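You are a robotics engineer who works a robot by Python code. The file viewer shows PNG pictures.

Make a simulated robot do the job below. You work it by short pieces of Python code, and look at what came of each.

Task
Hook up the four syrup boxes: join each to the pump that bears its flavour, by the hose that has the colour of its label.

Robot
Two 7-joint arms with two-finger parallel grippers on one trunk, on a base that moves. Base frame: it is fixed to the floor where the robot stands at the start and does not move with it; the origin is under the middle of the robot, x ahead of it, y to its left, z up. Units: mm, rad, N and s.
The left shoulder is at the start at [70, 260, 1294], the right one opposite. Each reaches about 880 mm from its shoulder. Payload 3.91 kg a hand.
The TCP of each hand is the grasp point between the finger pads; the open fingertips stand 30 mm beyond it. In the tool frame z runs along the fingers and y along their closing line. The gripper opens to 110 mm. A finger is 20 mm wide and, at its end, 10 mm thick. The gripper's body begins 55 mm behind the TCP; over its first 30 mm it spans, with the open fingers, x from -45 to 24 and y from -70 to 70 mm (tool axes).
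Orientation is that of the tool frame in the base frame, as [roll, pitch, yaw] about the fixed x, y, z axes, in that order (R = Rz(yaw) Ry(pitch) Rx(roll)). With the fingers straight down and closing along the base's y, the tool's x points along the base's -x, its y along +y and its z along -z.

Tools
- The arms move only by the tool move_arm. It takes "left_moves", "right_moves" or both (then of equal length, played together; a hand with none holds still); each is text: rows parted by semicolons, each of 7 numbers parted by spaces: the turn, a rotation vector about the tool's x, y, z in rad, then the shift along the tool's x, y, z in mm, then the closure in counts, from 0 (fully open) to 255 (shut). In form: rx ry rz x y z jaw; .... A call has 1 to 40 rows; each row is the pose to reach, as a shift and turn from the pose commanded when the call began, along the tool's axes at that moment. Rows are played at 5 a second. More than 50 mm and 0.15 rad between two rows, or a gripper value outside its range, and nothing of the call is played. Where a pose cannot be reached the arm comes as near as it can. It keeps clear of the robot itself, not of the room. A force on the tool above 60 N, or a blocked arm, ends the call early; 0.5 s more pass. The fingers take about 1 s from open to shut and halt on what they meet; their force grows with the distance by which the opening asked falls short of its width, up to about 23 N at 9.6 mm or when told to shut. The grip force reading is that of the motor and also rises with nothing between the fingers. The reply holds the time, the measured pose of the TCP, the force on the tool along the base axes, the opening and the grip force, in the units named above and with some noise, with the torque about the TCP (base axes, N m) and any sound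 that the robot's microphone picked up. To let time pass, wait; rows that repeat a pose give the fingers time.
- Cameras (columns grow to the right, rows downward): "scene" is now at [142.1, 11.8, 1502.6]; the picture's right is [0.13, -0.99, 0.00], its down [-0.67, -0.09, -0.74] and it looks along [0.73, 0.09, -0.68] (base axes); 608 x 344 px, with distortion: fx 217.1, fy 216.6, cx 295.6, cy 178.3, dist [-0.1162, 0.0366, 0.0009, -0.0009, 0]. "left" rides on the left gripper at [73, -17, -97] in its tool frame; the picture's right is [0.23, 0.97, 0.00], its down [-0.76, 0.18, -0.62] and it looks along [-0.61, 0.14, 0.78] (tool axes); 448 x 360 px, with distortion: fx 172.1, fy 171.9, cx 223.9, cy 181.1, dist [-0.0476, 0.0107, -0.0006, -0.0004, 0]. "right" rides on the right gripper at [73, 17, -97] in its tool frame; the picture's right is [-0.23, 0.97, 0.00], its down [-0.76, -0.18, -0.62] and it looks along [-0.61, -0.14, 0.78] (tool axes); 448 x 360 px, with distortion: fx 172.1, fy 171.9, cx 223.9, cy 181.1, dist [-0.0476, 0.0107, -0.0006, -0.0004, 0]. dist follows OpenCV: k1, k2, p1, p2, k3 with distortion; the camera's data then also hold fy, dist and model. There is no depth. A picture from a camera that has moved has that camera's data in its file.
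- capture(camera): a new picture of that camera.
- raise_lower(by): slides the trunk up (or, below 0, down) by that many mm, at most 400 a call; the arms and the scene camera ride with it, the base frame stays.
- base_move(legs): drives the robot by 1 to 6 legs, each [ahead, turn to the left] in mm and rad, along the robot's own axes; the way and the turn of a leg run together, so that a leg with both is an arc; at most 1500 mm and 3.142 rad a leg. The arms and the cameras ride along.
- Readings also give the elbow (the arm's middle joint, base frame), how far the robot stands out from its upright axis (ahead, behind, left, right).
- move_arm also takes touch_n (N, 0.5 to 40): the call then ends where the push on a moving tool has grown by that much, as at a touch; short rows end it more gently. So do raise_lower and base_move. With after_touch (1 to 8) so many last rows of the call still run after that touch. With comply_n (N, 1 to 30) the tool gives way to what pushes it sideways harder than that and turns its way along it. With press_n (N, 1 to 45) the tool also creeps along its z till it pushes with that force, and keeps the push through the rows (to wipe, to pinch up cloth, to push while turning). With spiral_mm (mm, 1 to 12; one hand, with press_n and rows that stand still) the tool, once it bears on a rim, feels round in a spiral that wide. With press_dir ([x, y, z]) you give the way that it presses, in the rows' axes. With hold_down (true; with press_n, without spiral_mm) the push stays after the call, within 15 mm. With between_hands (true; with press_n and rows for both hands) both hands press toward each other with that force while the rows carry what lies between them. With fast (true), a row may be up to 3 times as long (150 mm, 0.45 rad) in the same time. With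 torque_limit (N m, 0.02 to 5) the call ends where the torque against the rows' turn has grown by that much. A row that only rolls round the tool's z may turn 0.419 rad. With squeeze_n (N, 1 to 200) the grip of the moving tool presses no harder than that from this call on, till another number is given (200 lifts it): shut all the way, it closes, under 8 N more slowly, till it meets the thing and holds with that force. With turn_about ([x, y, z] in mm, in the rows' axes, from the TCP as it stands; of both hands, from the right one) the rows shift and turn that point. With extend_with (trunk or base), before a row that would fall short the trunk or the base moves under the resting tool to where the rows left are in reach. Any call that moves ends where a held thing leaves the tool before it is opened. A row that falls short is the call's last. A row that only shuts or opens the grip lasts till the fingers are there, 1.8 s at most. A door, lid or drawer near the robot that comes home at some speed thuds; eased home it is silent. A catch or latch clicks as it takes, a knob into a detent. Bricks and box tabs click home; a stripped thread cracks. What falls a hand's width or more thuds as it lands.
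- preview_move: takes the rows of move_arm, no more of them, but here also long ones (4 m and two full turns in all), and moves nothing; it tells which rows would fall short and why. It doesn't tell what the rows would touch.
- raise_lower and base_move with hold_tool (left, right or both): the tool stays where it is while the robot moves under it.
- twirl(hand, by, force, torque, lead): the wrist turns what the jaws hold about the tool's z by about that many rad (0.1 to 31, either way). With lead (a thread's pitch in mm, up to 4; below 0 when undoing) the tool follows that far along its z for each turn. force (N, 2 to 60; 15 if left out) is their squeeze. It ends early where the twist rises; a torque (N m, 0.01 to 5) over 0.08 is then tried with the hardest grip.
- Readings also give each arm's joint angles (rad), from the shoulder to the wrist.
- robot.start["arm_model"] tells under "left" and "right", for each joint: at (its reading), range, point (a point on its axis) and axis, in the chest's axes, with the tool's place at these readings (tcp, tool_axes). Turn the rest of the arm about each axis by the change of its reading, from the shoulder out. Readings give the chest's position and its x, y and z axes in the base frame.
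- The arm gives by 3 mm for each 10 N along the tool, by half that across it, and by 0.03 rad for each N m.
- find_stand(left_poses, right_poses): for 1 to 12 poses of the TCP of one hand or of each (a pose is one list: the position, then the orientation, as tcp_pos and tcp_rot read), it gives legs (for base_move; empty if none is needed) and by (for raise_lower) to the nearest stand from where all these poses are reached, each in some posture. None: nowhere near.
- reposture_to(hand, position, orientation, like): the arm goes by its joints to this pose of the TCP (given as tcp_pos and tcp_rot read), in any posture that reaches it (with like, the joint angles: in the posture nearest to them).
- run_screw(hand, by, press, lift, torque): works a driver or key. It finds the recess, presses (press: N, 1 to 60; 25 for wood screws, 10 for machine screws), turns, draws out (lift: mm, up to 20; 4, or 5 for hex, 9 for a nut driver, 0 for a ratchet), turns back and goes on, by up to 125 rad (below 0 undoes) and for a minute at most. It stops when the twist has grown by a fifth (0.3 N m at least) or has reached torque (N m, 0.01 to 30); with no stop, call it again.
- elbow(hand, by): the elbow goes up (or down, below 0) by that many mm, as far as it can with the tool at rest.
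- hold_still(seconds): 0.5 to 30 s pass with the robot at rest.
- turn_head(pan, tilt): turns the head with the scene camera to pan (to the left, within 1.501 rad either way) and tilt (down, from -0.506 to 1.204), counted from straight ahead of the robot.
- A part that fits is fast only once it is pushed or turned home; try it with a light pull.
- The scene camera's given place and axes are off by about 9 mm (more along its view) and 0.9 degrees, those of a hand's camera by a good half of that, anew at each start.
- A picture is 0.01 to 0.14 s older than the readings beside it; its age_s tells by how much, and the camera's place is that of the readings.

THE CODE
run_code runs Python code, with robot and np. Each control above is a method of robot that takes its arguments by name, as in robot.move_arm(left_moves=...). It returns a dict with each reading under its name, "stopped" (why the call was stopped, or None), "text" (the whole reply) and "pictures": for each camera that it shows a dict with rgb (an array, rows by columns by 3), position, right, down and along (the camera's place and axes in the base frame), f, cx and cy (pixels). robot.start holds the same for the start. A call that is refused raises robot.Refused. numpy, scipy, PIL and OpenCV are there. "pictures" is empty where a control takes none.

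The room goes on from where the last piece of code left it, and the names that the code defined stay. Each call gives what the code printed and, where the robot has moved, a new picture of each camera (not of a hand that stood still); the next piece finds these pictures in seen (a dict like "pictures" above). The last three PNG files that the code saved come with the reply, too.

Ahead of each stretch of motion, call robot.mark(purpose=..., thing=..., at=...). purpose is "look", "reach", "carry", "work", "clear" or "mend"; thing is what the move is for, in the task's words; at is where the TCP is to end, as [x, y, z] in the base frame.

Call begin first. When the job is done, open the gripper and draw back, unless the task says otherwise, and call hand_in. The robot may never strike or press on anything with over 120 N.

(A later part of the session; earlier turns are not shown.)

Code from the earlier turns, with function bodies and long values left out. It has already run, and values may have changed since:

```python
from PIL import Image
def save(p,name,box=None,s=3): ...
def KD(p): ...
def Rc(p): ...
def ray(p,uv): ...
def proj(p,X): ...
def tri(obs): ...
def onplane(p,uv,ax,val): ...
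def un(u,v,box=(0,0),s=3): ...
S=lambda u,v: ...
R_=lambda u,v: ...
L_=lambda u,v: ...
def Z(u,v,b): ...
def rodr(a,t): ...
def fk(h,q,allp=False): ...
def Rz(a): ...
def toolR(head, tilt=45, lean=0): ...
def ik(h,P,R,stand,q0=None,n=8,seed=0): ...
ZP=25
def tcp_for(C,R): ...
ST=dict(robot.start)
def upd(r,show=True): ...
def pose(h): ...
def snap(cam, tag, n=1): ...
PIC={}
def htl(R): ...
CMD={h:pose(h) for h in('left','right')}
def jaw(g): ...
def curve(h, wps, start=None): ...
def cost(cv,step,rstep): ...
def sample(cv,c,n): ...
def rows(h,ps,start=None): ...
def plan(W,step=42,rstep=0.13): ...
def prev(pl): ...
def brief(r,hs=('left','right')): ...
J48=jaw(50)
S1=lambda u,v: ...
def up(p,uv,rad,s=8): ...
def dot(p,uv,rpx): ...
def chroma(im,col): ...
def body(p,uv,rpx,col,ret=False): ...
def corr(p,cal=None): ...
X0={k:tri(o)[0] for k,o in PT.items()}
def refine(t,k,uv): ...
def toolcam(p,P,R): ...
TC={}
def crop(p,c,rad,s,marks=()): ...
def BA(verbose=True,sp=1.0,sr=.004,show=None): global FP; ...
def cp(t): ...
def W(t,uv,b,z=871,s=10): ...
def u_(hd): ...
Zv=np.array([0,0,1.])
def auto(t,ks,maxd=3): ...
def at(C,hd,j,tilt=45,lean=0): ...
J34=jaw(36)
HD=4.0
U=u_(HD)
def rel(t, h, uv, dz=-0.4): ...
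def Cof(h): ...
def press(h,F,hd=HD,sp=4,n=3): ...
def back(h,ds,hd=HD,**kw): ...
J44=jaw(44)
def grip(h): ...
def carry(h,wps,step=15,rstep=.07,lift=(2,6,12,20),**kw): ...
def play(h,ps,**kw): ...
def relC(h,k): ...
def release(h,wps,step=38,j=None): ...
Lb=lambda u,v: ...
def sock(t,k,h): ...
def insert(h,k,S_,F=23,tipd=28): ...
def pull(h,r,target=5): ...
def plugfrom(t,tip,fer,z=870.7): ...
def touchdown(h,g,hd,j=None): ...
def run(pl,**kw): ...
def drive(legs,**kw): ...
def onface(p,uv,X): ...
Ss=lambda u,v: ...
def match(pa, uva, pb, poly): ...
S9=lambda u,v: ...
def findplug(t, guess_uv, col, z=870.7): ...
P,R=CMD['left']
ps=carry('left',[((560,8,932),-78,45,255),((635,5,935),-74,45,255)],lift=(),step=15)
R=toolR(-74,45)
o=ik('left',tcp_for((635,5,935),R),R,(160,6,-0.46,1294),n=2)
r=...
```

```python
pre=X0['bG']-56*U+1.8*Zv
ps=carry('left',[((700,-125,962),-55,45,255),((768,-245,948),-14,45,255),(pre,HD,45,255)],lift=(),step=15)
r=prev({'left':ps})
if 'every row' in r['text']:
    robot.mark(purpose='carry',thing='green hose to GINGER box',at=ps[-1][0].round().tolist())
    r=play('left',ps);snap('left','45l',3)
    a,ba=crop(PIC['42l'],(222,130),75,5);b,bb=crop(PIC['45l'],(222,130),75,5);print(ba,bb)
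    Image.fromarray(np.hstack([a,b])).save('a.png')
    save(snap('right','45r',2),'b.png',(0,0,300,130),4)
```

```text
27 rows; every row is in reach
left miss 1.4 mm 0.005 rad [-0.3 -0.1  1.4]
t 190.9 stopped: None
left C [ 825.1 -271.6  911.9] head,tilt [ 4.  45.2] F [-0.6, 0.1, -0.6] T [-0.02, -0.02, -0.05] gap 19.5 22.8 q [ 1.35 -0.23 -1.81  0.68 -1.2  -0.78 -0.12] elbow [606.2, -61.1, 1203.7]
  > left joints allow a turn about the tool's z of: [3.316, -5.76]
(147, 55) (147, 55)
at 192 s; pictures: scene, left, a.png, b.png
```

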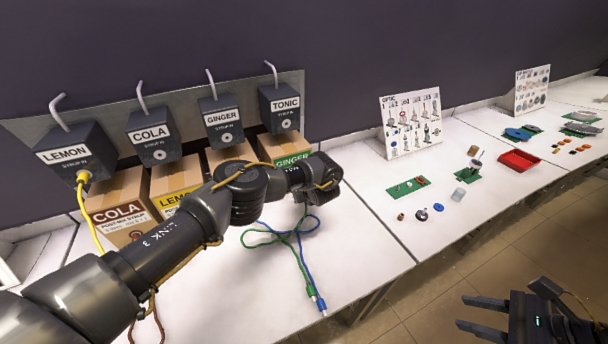

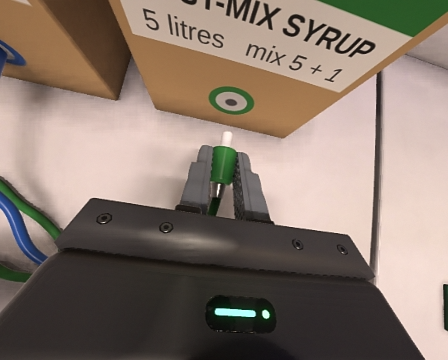

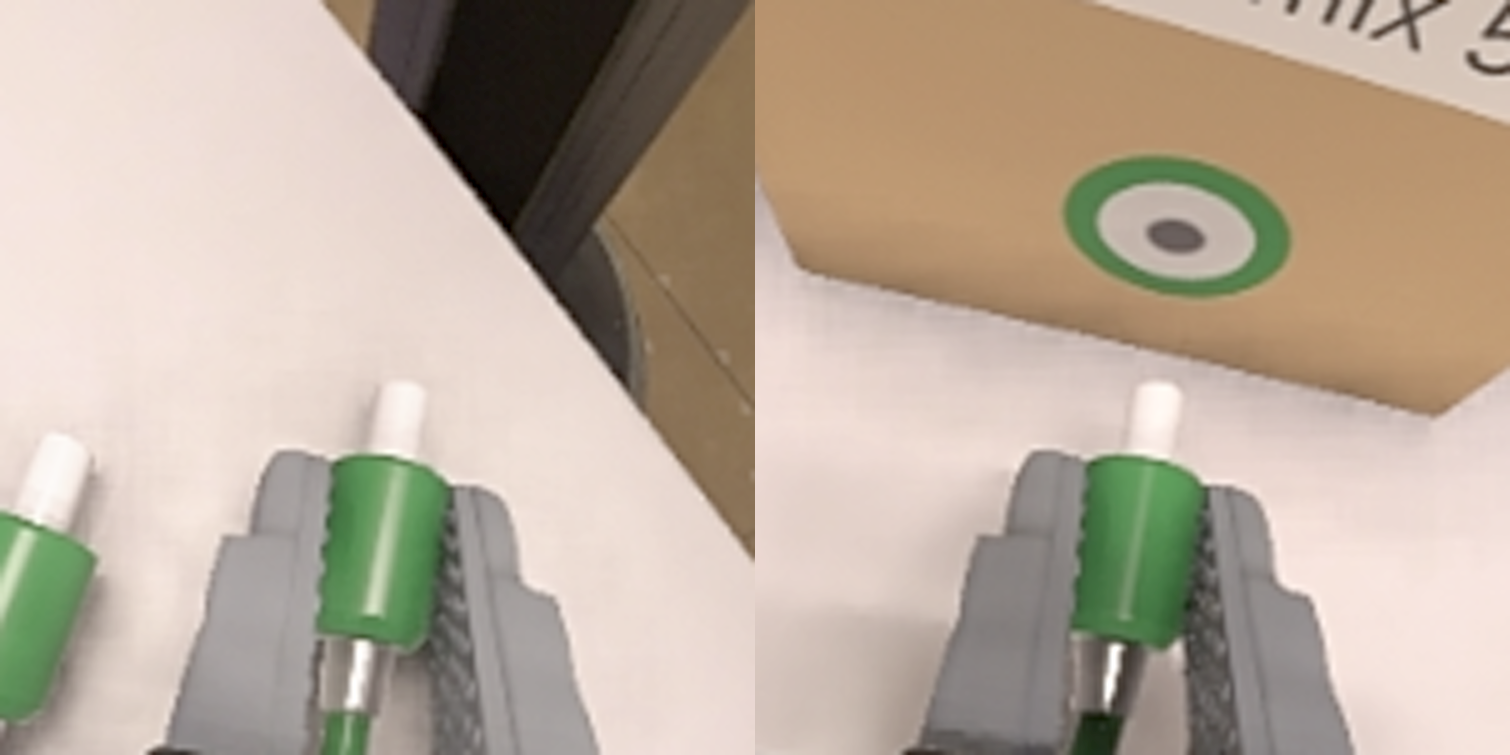

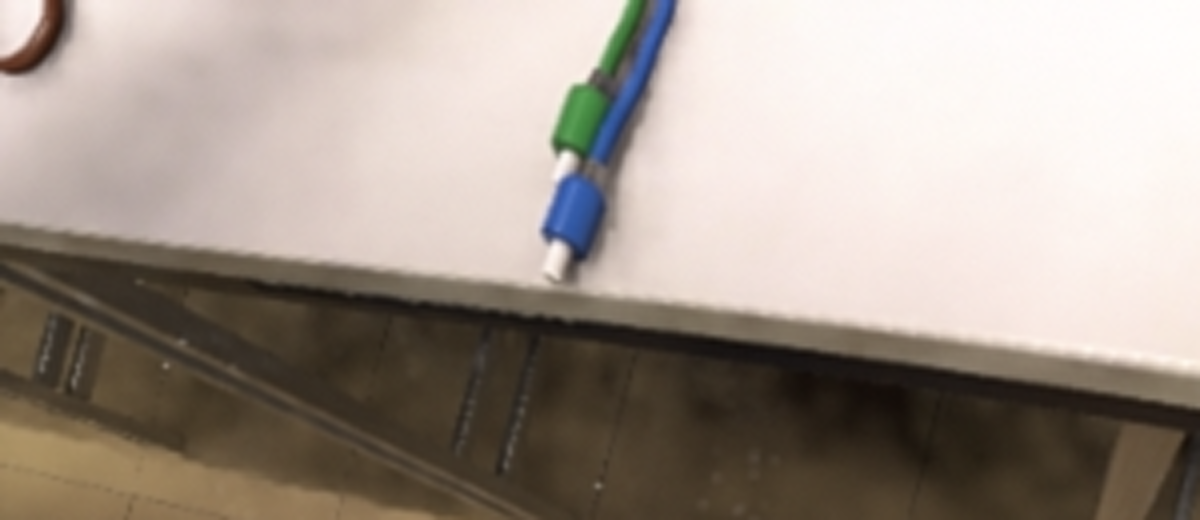

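```python
def camC(t,h):
    # C as the picture's own pose gives it
    p=PIC[t];R=Rc(p)@Rc(TC[h]).T;return p['position']-R@TC[h]['position']+R[:,2]*ZP
X=sock('45l','bG','left');print('tip',rel('45l','left',un(1158-755,383,bb,5)),'cam C',camC('45l','left'),'cmd C',Cof('left'))
e=Rz(np.radians(-HD))@(X-X0['bG'])
if abs(e[1])<3:
    S_=X0['bG']+u_(HD+90)*(e[1]*.7)+1.5*Zv
    robot.mark(purpose='work',thing='green hose plug into GINGER box',at=at(S_-11*U,HD,0)[0].round().tolist())
    r=insert('left','bG',S_,tipd=27)
    if 'snap' in r['text']: r=pull('left',r);relC('left','bG')
    snap('left','46l',2)
    a,ba=crop(PIC['46l'],(222,155),45,8);Image.fromarray(a).save('a.png')
    save(snap('scene','46s',3),'b.png',(200,180,380,330),7)
```

```text
bG pixel diff [-0.92  0.75] on face: left, up [ 0.56 -1.48]
tip [27.33  0.09 -0.4 ] cam C [ 823.06 -271.78  911.76] cmd C [ 825.3  -271.49  910.46]
left miss 2.2 mm 0.005 rad [-0.4  0.1  2.2]
t 193.6 stopped: None
left C [ 850.9 -269.2  912.4] head,tilt [ 4.1 45.1] F [0.2, 0.4, 0.1] T [0.02, -0.02, -0.03] gap 19.5 23.0 q [ 1.35 -0.23 -1.83  0.58 -1.11 -0.73 -0.23] elbow [605.1, -60.9, 1200.5]
  > left joints allow a turn about the tool's z of: [3.142, -5.76]
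left miss 21.6 mm 0.070 rad [21.4  1.3  2.5]
t 197.9 stopped: stopped in row 3 (left hand): it sank and bears again, or is held from two sides; the commanded pose is now the measured one
left C [ 871.4 -267.9  911.4] head,tilt [ 4.2 41. ] F [-10.7, 2.4, 2.1] T [0.07, -0.05, -0.04] gap 19.4 23.3 q [ 1.34 -0.29 -1.79  0.33 -1.03 -0.59 -0.44] elbow [589.7, -72.4, 1206.9]
  > left joints allow a turn about the tool's z of: [2.967, -5.585]
  > the left tool went since the first touch: [11.5, 0.3, 1.9]
  > heard: snap
  > stopped in row 3 (left hand): it sank and bears again, or is held from two sides; the commanded pose is now the measured one
C from socket [-9.8   0.32  2.78]
left miss 8.0 mm 0.015 rad [ 8.   0.7 -0.5]
t 198.9 stopped: None
left C [ 871.2 -267.9  911.2] head,tilt [ 4.2 41.8] F [6.0, 1.0, 3.1] T [0.01, -0.36, -0.11] gap 19.4 23.7 q [ 1.35 -0.26 -1.8   0.41 -1.05 -0.62 -0.39] elbow [596.9, -68.0, 1204.5]
  > left joints allow a turn about the tool's z of: [3.142, -5.76]
pull 6.1
C from socket [-9.93  0.36  2.51]
at 199 s; pictures: scene, left, a.png, b.png
```

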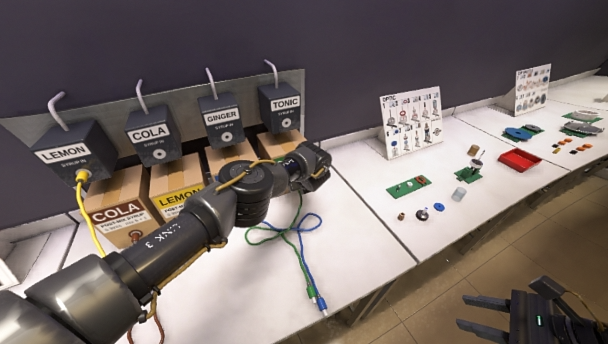

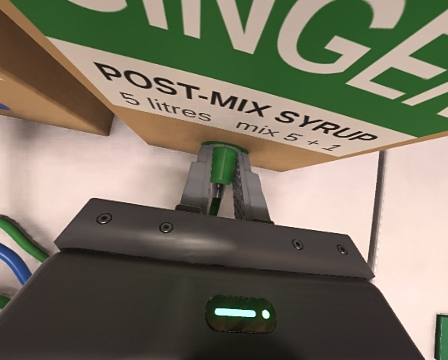

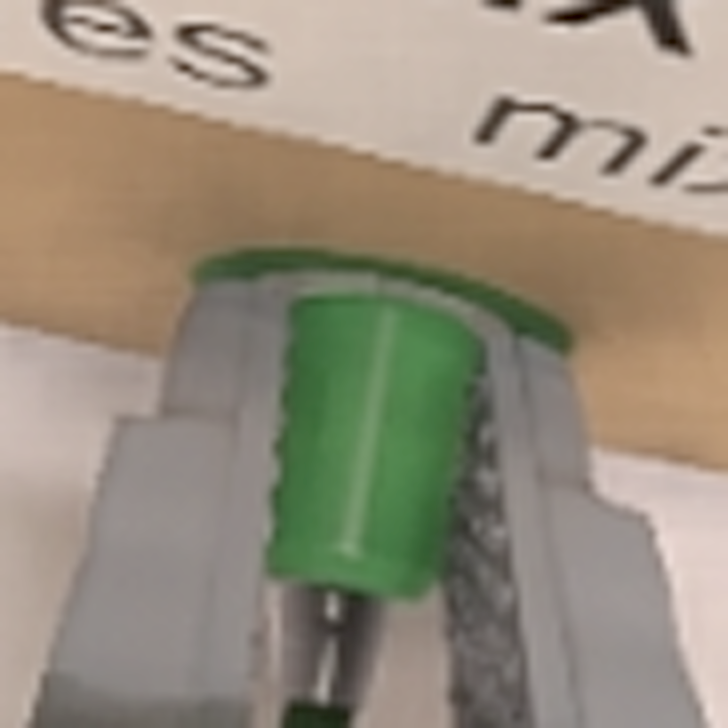

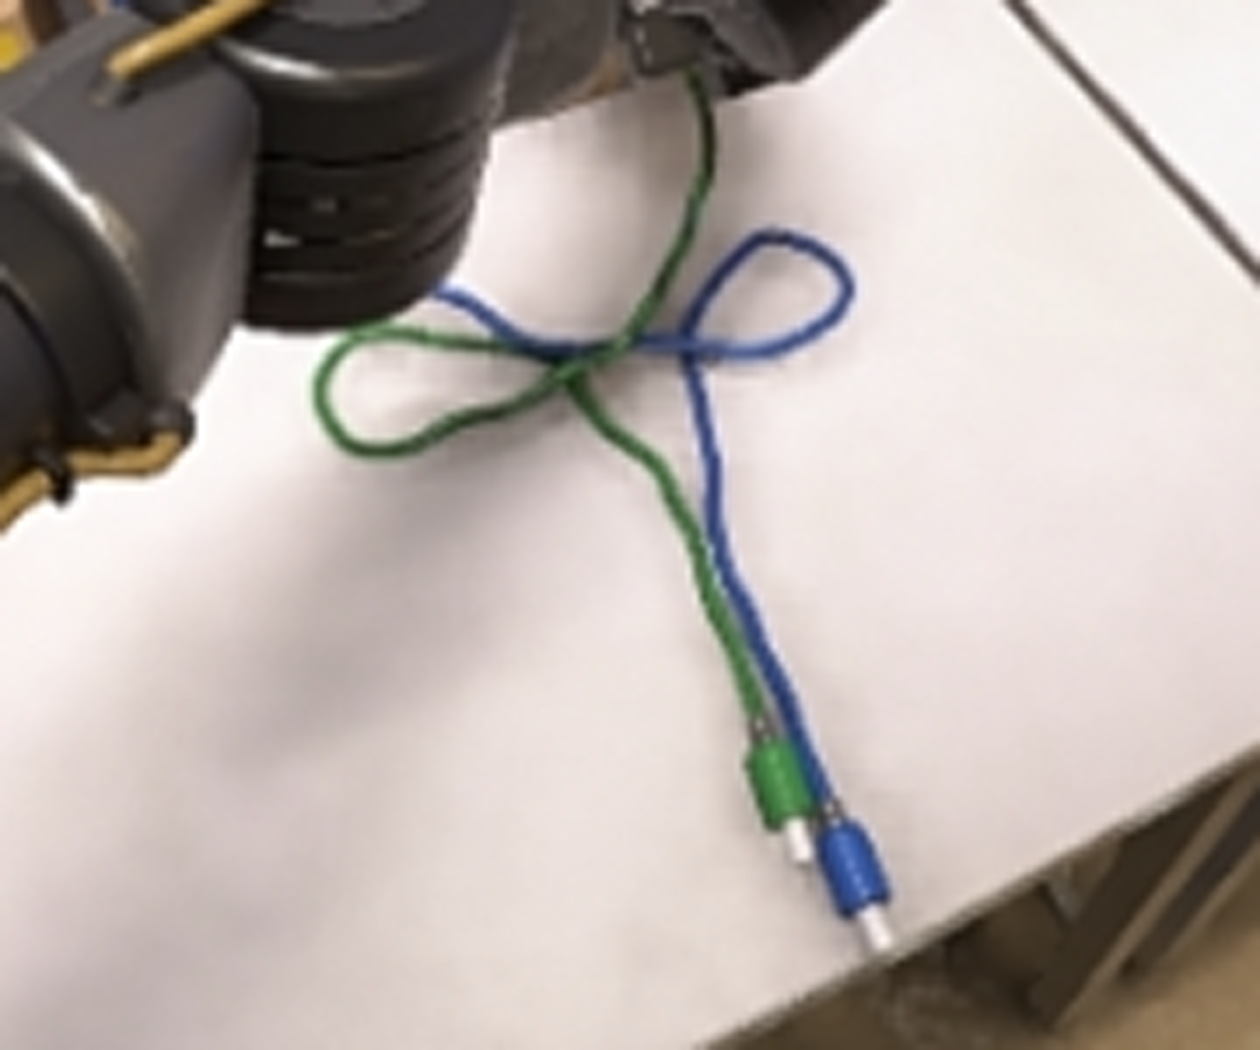

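```python
ps_=corr(PIC['46s']);S6=lambda u,v:un(u,v,(200,180),7)
gB,hB=plugfrom('46s',S6(880,945),S6(828,803));gG,hG=plugfrom('46s',S6(803,858),S6(760,720))
FL=np.diag([-1.,-1,1])
def show(nm,h,C,R,st,n=4,q0=None):
    o=ik(h,tcp_for(C,R),R,st,n=n,q0=q0);print(nm,h,st[2],'err %.1f margin %.2f'%o[1:3],o[3],o[4].round());return o
for bh in(-0.48,-0.15):
    st=(164,5,bh,1294)
    show('blue B45','right',gB+871*Zv,toolR(hB,45)@FL,st)
    show('blue B35','right',gB+871*Zv,toolR(hB,35)@FL,st)
    show('pT B35','right',X0['pT']-10*U,toolR(4,35)@FL,st)
    show('green F','left',gG+871*Zv,toolR(hG,45),st)
    show('pG F','left',X0['pG']-10*U,toolR(4,45),st)
```

```text
tip [ 421.8  -183.77  870.7 ] ferrule [ 476.04 -187.68  870.7 ] len 54.37731133586619 head 175.8741912987885 grasp [ 447.72 -185.64    0.  ]
tip [ 460.81 -170.08  870.7 ] ferrule [ 516.26 -175.98  870.7 ] len 55.76243740938147 head 173.9257459632705 grasp [ 487.34 -172.9     0.  ]
blue B45 right -0.48 err 0.1 margin 0.08 [ 1.5  -0.32 -2.38  1.24 -1.17  0.9  -0.53] [ 481. -297. 1248.]
blue B35 right -0.48 err 101.0 margin 0.00 [ 1.2  -0.4   2.57  0.46  1.47  1.08  1.3 ] [ 452. -289. 1141.]
pT B35 right -0.48 err 2.9 margin 0.00 [ 1.51 -0.4  -0.14  0.24 -0.39 -1.1   0.3 ] [ 485. -284. 1303.]
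green F left -0.48 err 0.0 margin 0.18 [ 1.48  0.01 -2.23  1.39 -0.68  0.78 -2.82] [ 669.   11. 1242.]
pG F left -0.48 err 0.0 margin 0.24 [ 2.09  0.29 -2.25  1.64 -1.23 -0.3   0.26] [ 678.  127. 1461.]
blue B45 right -0.15 err 0.0 margin 0.36 [ 1.47  0.19 -2.2   1.67 -1.1   0.62 -0.23] [ 556. -365. 1239.]
blue B35 right -0.15 err 0.0 margin 0.38 [ 1.49  0.25 -2.13  1.84 -1.09  0.39 -0.11] [ 550. -387. 1247.]
pT B35 right -0.15 err 0.0 margin 0.37 [ 1.78  0.27 -1.69  1.01 -1.1  -0.1   2.11] [ 545. -387. 1370.]
green F left -0.15 err 14.6 margin 0.00 [ 1.46 -0.4  -2.31  1.04 -0.77  1.01 -3.  ] [ 578.   35. 1236.]
pG F left -0.15 err 0.0 margin 0.27 [ 1.09 -0.13 -0.52  1.29 -0.56 -1.73 -1.9 ] [ 602.  137. 1146.]
at 199 s; pictures: none, as the robot has not moved
```

```python
for bh in(-0.36,-0.25):
    st=(164,5,bh,1294)
    show('blue B40','right',gB+871*Zv,toolR(hB,40)@FL,st,q0=[1.47,.19,-2.2,1.67,-1.1,.62,-.23])
    show('pT B40','right',X0['pT']-10*U,toolR(4,40)@FL,st,q0=[1.78,.27,-1.69,1.01,-1.1,-.1,2.11])
    show('green F','left',gG+871*Zv,toolR(hG,45),st,q0=[1.48,.01,-2.23,1.39,-.68,.78,-2.82])
    show('green B40','left',gG+871*Zv,toolR(hG,40)@FL,st,q0=[1.48,.01,-2.23,1.39,-.68,.78,.2])
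    show('pG B40','left',X0['pG']-10*U,toolR(4,40)@FL,st,q0=[1.78,.27,-1.69,1.01,-1.1,-.1,2.4])
    show('pG F','left',X0['pG']-10*U,toolR(4,45),st,q0=[2.09,.29,-2.25,1.64,-1.23,-.3,.26])
    show('brown F','left',(795,250,871),toolR(-15,45),st,q0=[1.3,.7,-1.8,1.7,-.6,-.9,-.9])
    show('pC F','left',X0['pC']-10*U,toolR(4,45),st,q0=[2.09,.29,-2.25,1.64,-1.23,-.3,.26])
```

```text
blue B40 right -0.36 err 0.0 margin 0.33 [ 1.51 -0.07 -2.22  1.51 -1.13  0.65 -0.33] [ 506. -346. 1253.]
pT B40 right -0.36 err 0.0 margin 0.33 [ 1.68 -0.07 -1.47  0.62 -1.04 -0.18  1.77] [ 507. -340. 1339.]
green F left -0.36 err 0.0 margin 0.18 [ 1.5  -0.18 -2.33  1.25 -0.61  0.91 -2.82] [ 632.   11. 1247.]
green B40 left -0.36 err 0.0 margin 0.28 [ 1.41 -0.13 -2.04  1.24 -1.02  0.68  0.11] [ 636.   26. 1220.]
pG B40 left -0.36 err 8.4 margin 0.00 [ 1.82  0.24 -1.72  1.28 -1.47 -0.42  3.  ] [ 683.  151. 1384.]
pG F left -0.36 err 0.0 margin 0.25 [ 2.03  0.15 -2.17  1.47 -1.21 -0.28  0.15] [ 657.  131. 1446.]
brown F left -0.36 err 0.0 margin 0.52 [ 0.35  1.24 -0.96  1.99 -0.18 -0.78 -1.57] [ 506.  528. 1162.]
pC F left -0.36 err 0.0 margin 0.24 [ 2.13  0.69 -2.19  1.93 -1.22 -0.47  0.03] [ 652.  335. 1443.]
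blue B40 right -0.25 err 0.0 margin 0.36 [ 1.5   0.08 -2.19  1.64 -1.11  0.57 -0.24] [ 531. -364. 1249.]
pT B40 right -0.25 err 0.0 margin 0.41 [ 1.7   0.16 -1.53  0.93 -1.06 -0.24  1.97] [ 524. -385. 1343.]
green F left -0.25 err 0.1 margin 0.05 [ 1.51 -0.35 -2.44  1.11 -0.51  1.05 -2.79] [ 595.   11. 1248.]
green B40 left -0.25 err 0.1 margin 0.10 [ 1.42 -0.31 -2.14  1.07 -1.02  0.81  0.03] [ 598.   19. 1226.]
pG B40 left -0.25 err 0.1 margin 0.00 [ 1.88  0.06 -1.87  1.18 -1.33 -0.3   3.  ] [ 647.  142. 1402.]
pG F left -0.25 err 0.0 margin 0.26 [ 1.97  0.02 -2.08  1.3  -1.21 -0.27  0.02] [ 636.  134. 1426.]
brown F left -0.25 err 0.0 margin 0.59 [ 0.52  1.1  -1.02  1.92 -0.33 -0.79 -1.59] [ 485.  527. 1132.]
pC F left -0.25 err 0.0 margin 0.29 [ 2.06  0.55 -2.11  1.81 -1.18 -0.44 -0.04] [ 634.  333. 1439.]
at 199 s; pictures: none, as the robot has not moved
```

```python
CMD['left']=(CMD['left'][0]-3.2*U,CMD['left'][1])
ps=release('left',[((765,-215,1010),-25,45,J48),((645,-110,1025),-68,45,J48),((558,-39,1010),-99,45,J48)],step=40)
r=prev({'left':ps})
if 'every row' in r['text']:
    robot.mark(purpose='clear',thing='green hose plug',at=ps[-1][0].round().tolist())
    r=play('left',ps)
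    robot.mark(purpose='reach',thing='blue hose plug',at=[352,-409,1020])
    r=drive([[0,0.145]])
    save(snap('left','47l',3),'a.png',None,3)
    save(snap('scene','47s',3),'b.png',(60,100,420,344),4)
```

```text
19 rows; every row is in reach
left miss 2.6 mm 0.017 rad [-0.7 -0.5  2.4]
t 204.5 stopped: None
left C [ 557.1  -39.5 1012.5] head,tilt [-98.9  45.3] F [0.2, -0.4, -0.5] T [0.04, -0.01, -0.05] gap 49.9 0.0 q [ 1.52  1.02 -1.88  2.52 -0.54 -0.36 -1.63] elbow [684.2, 376.5, 1265.3]
  > left joints allow a turn about the tool's z of: [1.396, -4.712]
t 206.2 stopped: None
left C [ 559.4   15.8 1013. ] head,tilt [-90.5  45.1] F [0.1, 0.7, -0.2] T [0.0, -0.02, -0.01] gap 49.9 0.1 q [ 1.51  1.03 -1.87  2.51 -0.55 -0.36 -1.63] elbow [627.5, 447.9, 1265.1]
right C [ 346.6 -411.5 1001.1] head,tilt [35.9 42.1] F [0.5, -0.4, 0.4] T [0.01, -0.03, 0.01] gap 49.4 0.0 q [ 1.    1.76 -1.51  2.52 -0.48 -0.07 -1.98] elbow [-10.8, -609.9, 1311.0]
[165.0, 4.3, -0.335] [165.2, 4.9, 1288.2]
at 206 s; pictures: scene, right, left, a.png, b.png
```

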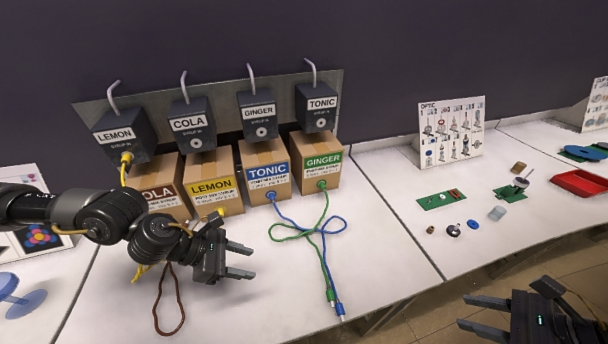

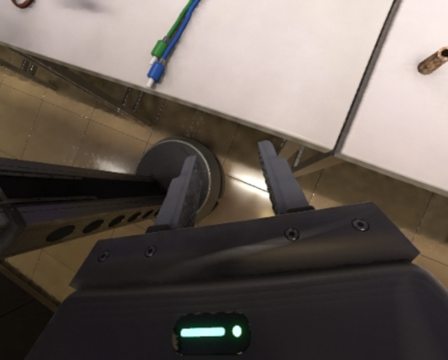

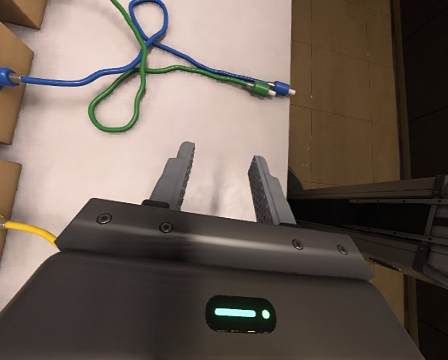

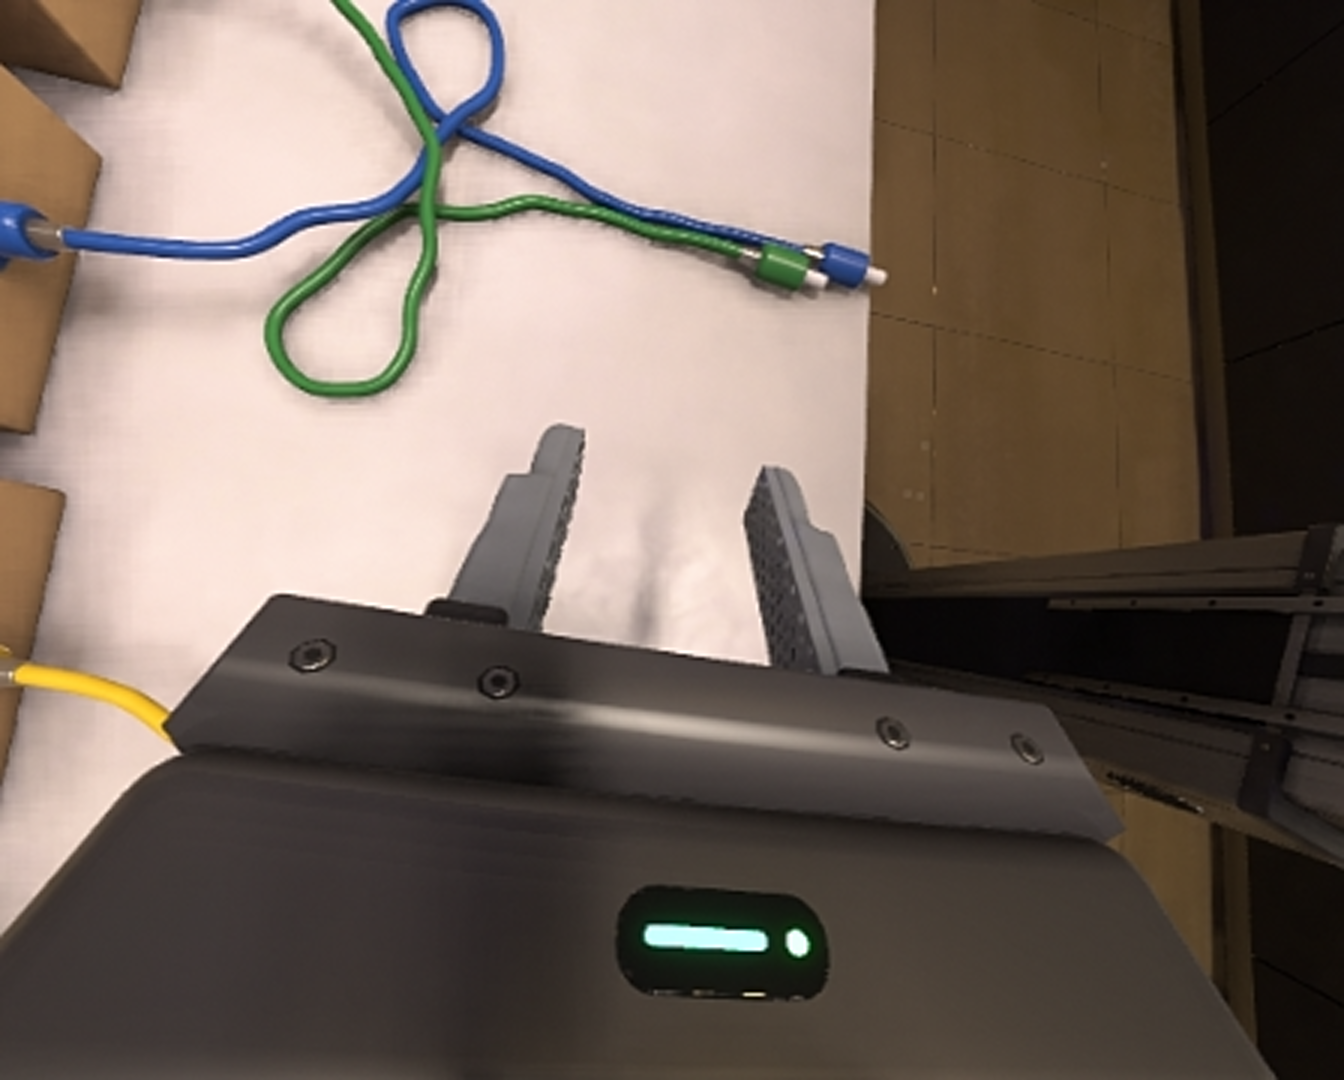

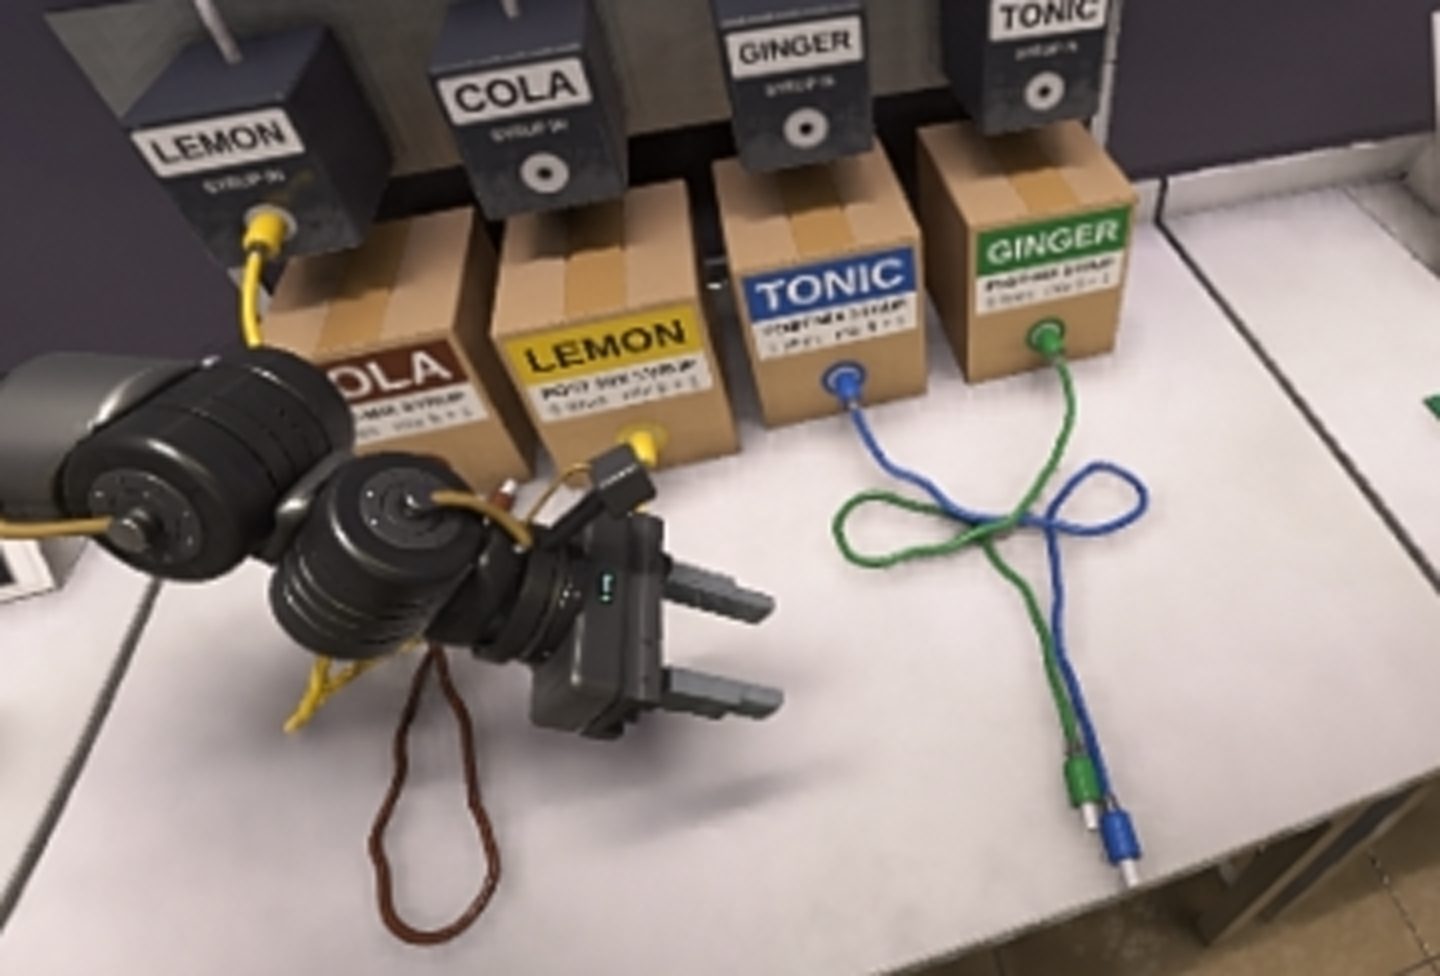

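```python
snap('right','47r',3)
auto('47s',['pC','pG','pT'],3);auto('39s',['pC','pG'],3)
BA(False,show=['pL','pC','pG','pT'])
print(plugfrom('47l',un(886,277),un(805,250)),plugfrom('47l',un(826,282),un(741,252)))
for t,uvb,uvg in(('47l',un(845,266),un(783,267)),('47r',(156,71),(159,48)),('47s',un(1120,837,(60,100),4),un(1082,778,(60,100),4))):
    print(t,findplug(t,uvb,'B'),findplug(t,uvg,'G'))
a,ba=crop(PIC['47r'],(158,60),32,10);b,bb=crop(PIC['47l'],(272,88),32,10);Image.fromarray(np.hstack([a,b])).save('a.png');print(ba,bb)
```

```text
47s pC [195.12 142.68] [0.61 0.19] True
47s pG [260.67 131.53] [0.35 0.18] True
47s pT [320.46 122.32] [0.16 0.11] True
39s pC [403.89 146.7 ] [-0.   -0.01] True
39s pG [477.42 170.16] [0.19 0.03] True
scene [ 9.78 -1.    6.92] [0.07 0.36 1.07]
left [ 1.05  0.28 -3.66] [ 0.29 -0.09  0.48]
right [-1.34 -0.53  0.91] [ 0.26 -0.89 -0.28]
pC [ 901.5  135.  1147.3] [2.2 0.8 1.7]
pG [ 914.   -64.4 1147.3] [2.5 0.7 1.7]
pL [ 889.   334.4 1147.3] [1.6 0.9 1.7]
pT [ 926.9 -264.2 1147.3] [2.9 1.2 1.7]
cost 55.96407183627748 finger [ 9.31 29.59  0.66]
tip [ 417.98 -184.28  870.7 ] ferrule [ 475.52 -187.38  870.7 ] len 57.62324625212433 head 176.91059477821562 grasp [ 445.55 -185.76    0.  ]
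tip [ 459.2  -169.04  870.7 ] ferrule [ 516.73 -174.08  870.7 ] len 57.754090574434606 head 174.98877144096343 grasp [ 486.77 -171.46    0.  ]
(array([ 445.55, -185.76,    0.  ]), np.float64(176.91059477821562)) (array([ 486.77, -171.46,    0.  ]), np.float64(174.98877144096343))
47l (array([ 448.37, -184.46,  870.7 ]), array([280.88,  87.95])) (array([ 491.68, -169.68,  870.7 ]), array([259.07,  89.1 ]))
47r (array([ 450.34, -187.1 ,  870.7 ]), array([155.98,  70.66])) (array([ 491.4 , -172.08,  870.7 ]), array([159.26,  48.32]))
47s (array([ 450.79, -185.14,  870.7 ]), array([339.13, 308.37])) (array([ 491.02, -173.67,  870.7 ]), array([330.1 , 294.37]))
(126, 28) (240, 56)
at 206 s; pictures: a.png
```

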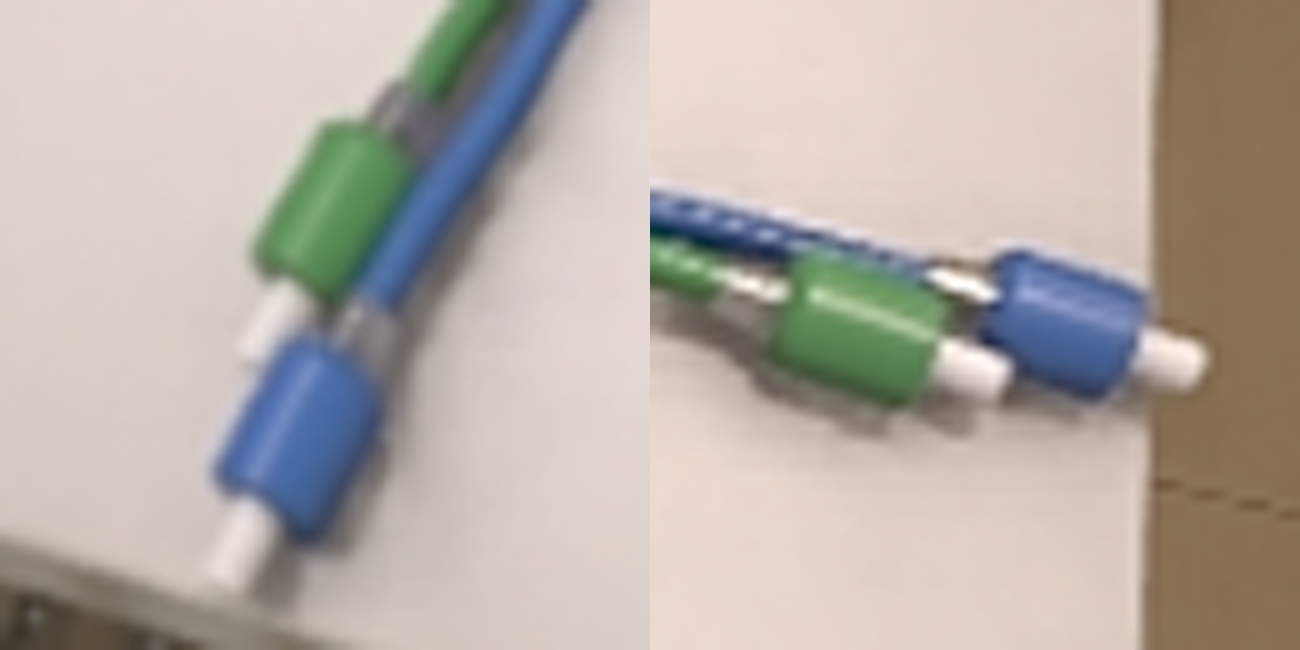

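```python
hB=176.5;gB=np.array([446.7,-185.4,0]);TB=-40
pl=plan({'right':[((420,-300,985),14,0,jaw(44)),(gB+[8,-6,915],hB-180,-37,jaw(38)),(gB+[3,0,888],hB-180,TB,J34)]},step=38,rstep=.12)
r=prev(pl)
if 'every row' in r['text']:
    robot.mark(purpose='reach',thing='blue hose plug',at=at(gB+871*Zv,hB-180,0,TB)[0].round().tolist())
    r=run(pl)
    snap('right','48r',3);snap('left','48l',3)
    p=corr(PIC['48r']);q=corr(PIC['48l']);cen=np.array([449.5,-185.6,870.7])
    a,ba=crop(PIC['48r'],(229,150),45,8,[(proj(p,cen+d*u_(hB)),(255,0,0)) for d in(-27,-14,0,14,29)])
    b,bb=crop(PIC['48l'],(275,80),30,12,[(proj(q,cen+d*u_(hB)),(255,0,0)) for d in(-27,-14,0,14,29)])
    Image.fromarray(np.hstack([a,b[:728]])).save('a.png');print(ba,bb,camC('48r','right'))
```

```text
15 rows; right hand would fall short: row 1, 2, 3, 4, 5, 6, 7, 8, 9, 10, 11, 12, 13, 14, 15 (row 1: joint 4 at its end (1 is at the shoulder); short by 12.0 mm and 0.07 rad; another posture of the arm reaches the last pose; with extend_with the robot looks for a place from which the rows are in reach)
at 206 s; pictures: scene
```

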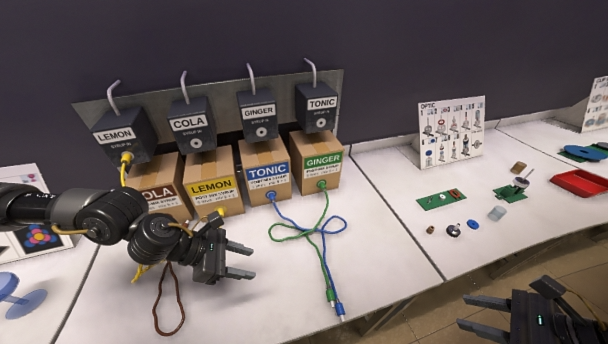

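```python
pl=plan({'right':[((440,-405,980),27,24,J44),((478,-300,955),9,-14,jaw(42)),(gB+[8,-6,915],hB-180,-37,jaw(38)),(gB+[3,0,888],hB-180,TB,J34)]},step=38,rstep=.12)
r=prev(pl)
if 'every row' in r['text']:
    robot.mark(purpose='reach',thing='blue hose plug',at=at(gB+871*Zv,hB-180,0,TB)[0].round().tolist())
    r=run(pl)
    snap('right','48r',3);snap('left','48l',3)
    p=corr(PIC['48r']);q=corr(PIC['48l']);cen=np.array([449.5,-185.6,870.7])
    a,ba=crop(PIC['48r'],(229,150),45,8,[(proj(p,cen+d*u_(hB)),(255,0,0)) for d in(-27,-14,0,14,29)])
    b,bb=crop(PIC['48l'],(275,80),30,12,[(proj(q,cen+d*u_(hB)),(255,0,0)) for d in(-27,-14,0,14,29)])
    Image.fromarray(np.hstack([a,b[:728]])).save('a.png');print(ba,bb,camC('48r','right'))
```

```text
16 rows; right hand would fall short: row 1, 2, 3, 4, 5, 6, 7, 8, 9, 10, 11, 12, 13, 14, 15, 16 (row 1: joint 4 at its end (1 is at the shoulder); short by 20.0 mm and 0.052 rad; another posture of the arm reaches the last pose; with extend_with the robot looks for a place from which the rows are in reach)
at 206 s; pictures: scene
```

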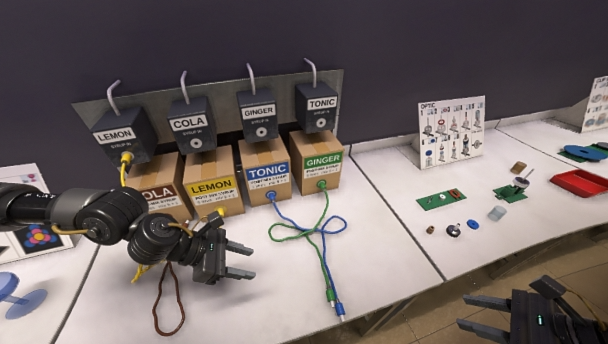

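```python
P,R=CMD['right']
for nm,d in(('still',[0,0,0]),('down',[0,0,-30]),('out',[10,-30,-15]),('fwd',[30,0,0]),('fwd+down',[25,-10,-20])):
    print(nm,end=' ');prev({'right':[(P+np.array(d)*k,R,J48) for k in(.5,1,2)]})
st=(165,5,-0.335,1288);q=np.array(ST['right_joint angles'])
for Pp,Rr,j in pl['right'][::2]:
    o=ik('right',Pp,Rr,st,q0=q);q=o[3];print((Pp+Rr[:,2]*ZP).round(),'err %.1f'%o[1],q)
```

```text
still 3 rows; every row is in reach
down 3 rows; every row is in reach
out 3 rows; every row is in reach
fwd 3 rows; every row is in reach
fwd+down 3 rows; every row is in reach
[ 366. -411.  997.] err 0.1 [ 0.17  1.73 -0.72  2.51 -0.41 -0.16 -1.89]
[ 428. -407.  984.] err 0.1 [ 1.41  1.31 -1.61  2.47 -0.99 -0.3  -1.37]
[ 453. -396.  974.] err 0.1 [ 1.73  1.   -1.95  2.41 -1.1  -0.29 -0.99]
[ 468. -365.  968.] err 0.0 [ 1.83  0.69 -2.09  2.31 -1.12 -0.15 -0.67]
[ 476. -325.  961.] err 0.0 [ 1.84  0.43 -2.14  2.16 -1.12  0.07 -0.48]
[ 477. -282.  951.] err 0.0 [ 1.8   0.25 -2.16  1.99 -1.11  0.3  -0.36]
[ 466. -226.  936.] err 0.0 [ 1.73  0.1  -2.16  1.83 -1.1   0.51 -0.24]
[ 452. -187.  901.] err 0.0 [ 1.6  -0.02 -2.19  1.64 -1.11  0.65 -0.25]
at 206 s; pictures: scene
```

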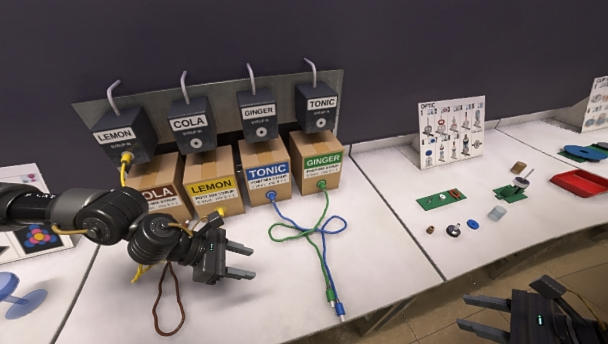

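```python
pl=plan({'right':[((410,-418,965),34,42,J48),((470,-400,955),24,20,J44),((482,-300,950),9,-15,jaw(42)),(gB+[8,-6,915],hB-180,-37,jaw(38)),(gB+[3,0,888],hB-180,TB,J34)]},step=38,rstep=.125)
r=prev(pl)
if 'every row' in r['text']:
    robot.mark(purpose='reach',thing='blue hose plug',at=at(gB+871*Zv,hB-180,0,TB)[0].round().tolist())
    r=run(pl)
    snap('right','48r',3);snap('left','48l',3)
    p=corr(PIC['48r']);q=corr(PIC['48l']);cen=np.array([449.5,-185.6,870.7])
    a,ba=crop(PIC['48r'],(229,150),45,8,[(proj(p,cen+d*u_(hB)),(255,0,0)) for d in(-27,-14,0,14,29)])
    b,bb=crop(PIC['48l'],(275,80),30,12,[(proj(q,cen+d*u_(hB)),(255,0,0)) for d in(-27,-14,0,14,29)])
    Image.fromarray(np.hstack([a,b[:728]])).save('a.png');print(ba,bb,camC('48r','right'))
```

```text
17 rows; every row is in reach
right miss 0.5 mm 0.003 rad [0.3 0.1 0.4]
t 210.3 stopped: None
right C [ 449.9 -185.3  888.5] head,tilt [ -3.3 -40. ] F [-0.3, 0.6, 0.3] T [0.01, -0.01, 0.04] gap 35.6 0.0 q [ 1.54 -0.01 -2.15  1.59 -1.19  0.63 -0.31] elbow [510.1, -358.5, 1255.3]
  > right joints allow a turn about the tool's z of: [3.316, -2.793]
(184, 105) (245, 50) [ 447.73 -185.54  887.52]
at 210 s; pictures: scene, right, a.png
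```

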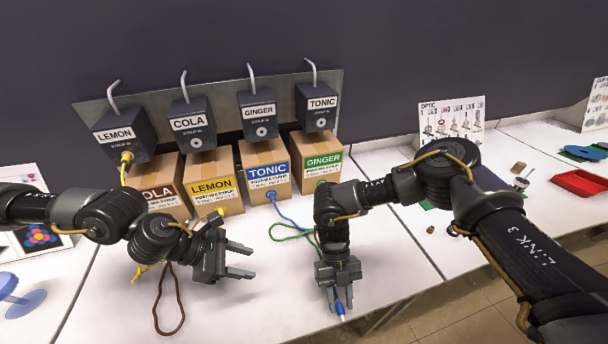

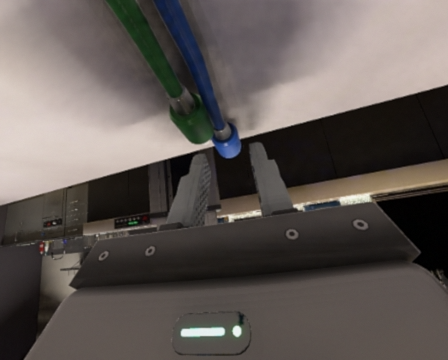

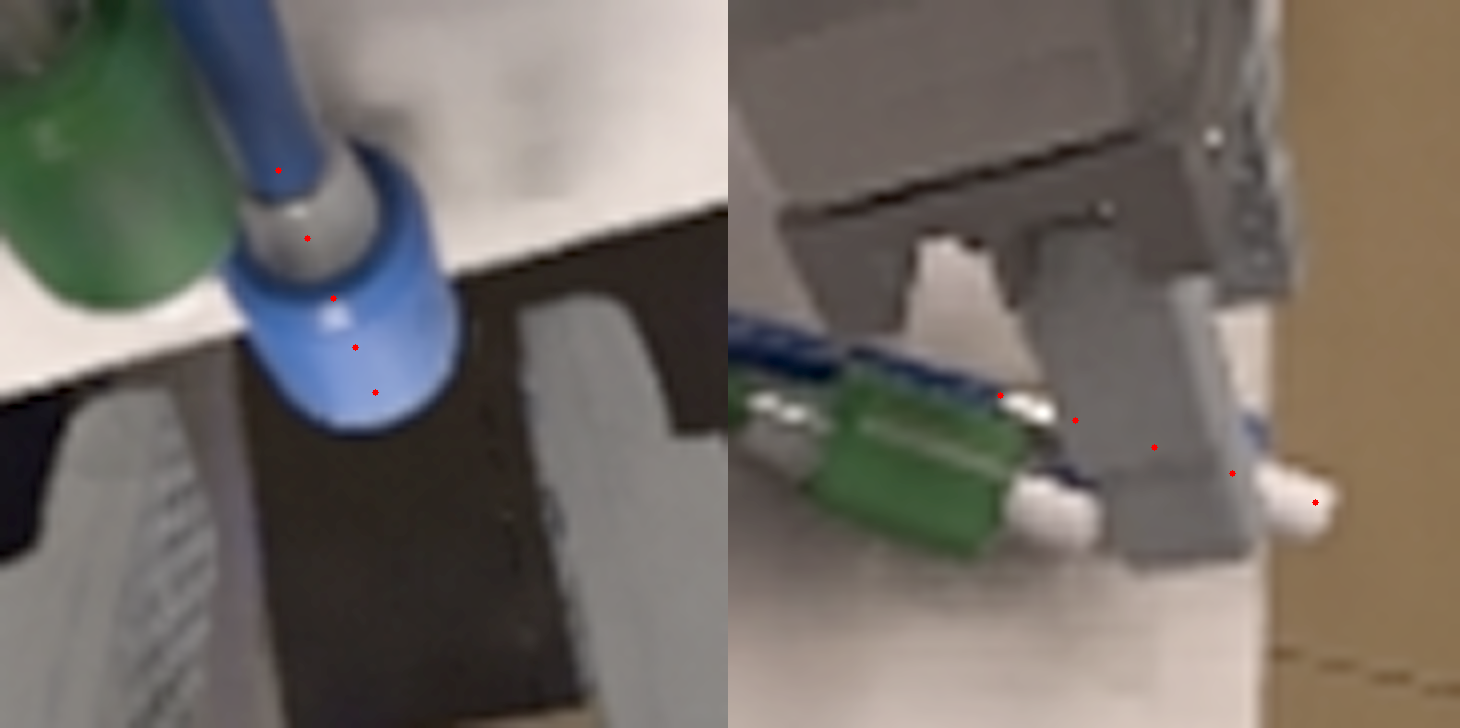

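```python
hb=hB-180;gB=gB+[0,-0.5,0];J27=jaw(27);g1=gB+3.5*u_(hB)
robot.mark(purpose='reach',thing='blue hose plug',at=at(gB+871*Zv,hb,0,TB)[0].round().tolist())
r=run({'right':[at(g1+z*Zv,hb,J27,TB) for z in(881,875,871.5,869.5,868)]},touch_n=3)
P,R=CMD['right'];zc=pose('right')[0][2]+R[2,2]*ZP
if zc<872:
    P=P-3.3*u_(hB)+0.3*Zv
    r=run({'right':[(P,R,J27),(P,R,255),(P,R,255),(P,R,255)]})
snap('right','49r',3);snap('left','49l',3)
a,ba=crop(PIC['49r'],(229,160),45,8);b,bb=crop(PIC['49l'],(275,85),30,12)
Image.fromarray(np.hstack([a,b[:728]])).save('a.png');print(ba,bb,camC('49r','right'))
```

```text
right miss 2.7 mm 0.003 rad [-0.1  1.5  2.2]
t 212.3 stopped: stopped in row 5 (right hand): the force on the tool changed by as much as was asked; the commanded pose now lies on the row's line, as far along as the tool got
right C [ 443.  -184.2  870.3] head,tilt [ -3.3 -40. ] F [-0.4, -0.3, 0.3] T [0.01, 0.03, 0.0] gap 27.6 0.0 q [ 1.5  -0.02 -2.16  1.58 -1.18  0.6  -0.31] elbow [512.6, -357.0, 1240.4]
  > right joints allow a turn about the tool's z of: [3.316, -2.793]
  > stopped in row 5 (right hand): the force on the tool changed by as much as was asked; the commanded pose now lies on the row's line, as far along as the tool got
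right miss 1.4 mm 0.003 rad [-0.3  1.4 -0.1]
t 213.5 stopped: None
right C [ 446.1 -184.5  870.5] head,tilt [ -3.3 -40. ] F [-0.2, 0.0, 1.1] T [-0.02, -0.02, -0.01] gap 19.5 22.8 q [ 1.5  -0.02 -2.17  1.56 -1.18  0.61 -0.32] elbow [513.2, -354.1, 1242.4]
  > right joints allow a turn about the tool's z of: [3.316, -2.793]
(184, 115) (245, 55) [ 445.28 -184.53  870.5 ]
at 214 s; pictures: scene, right, a.png
```

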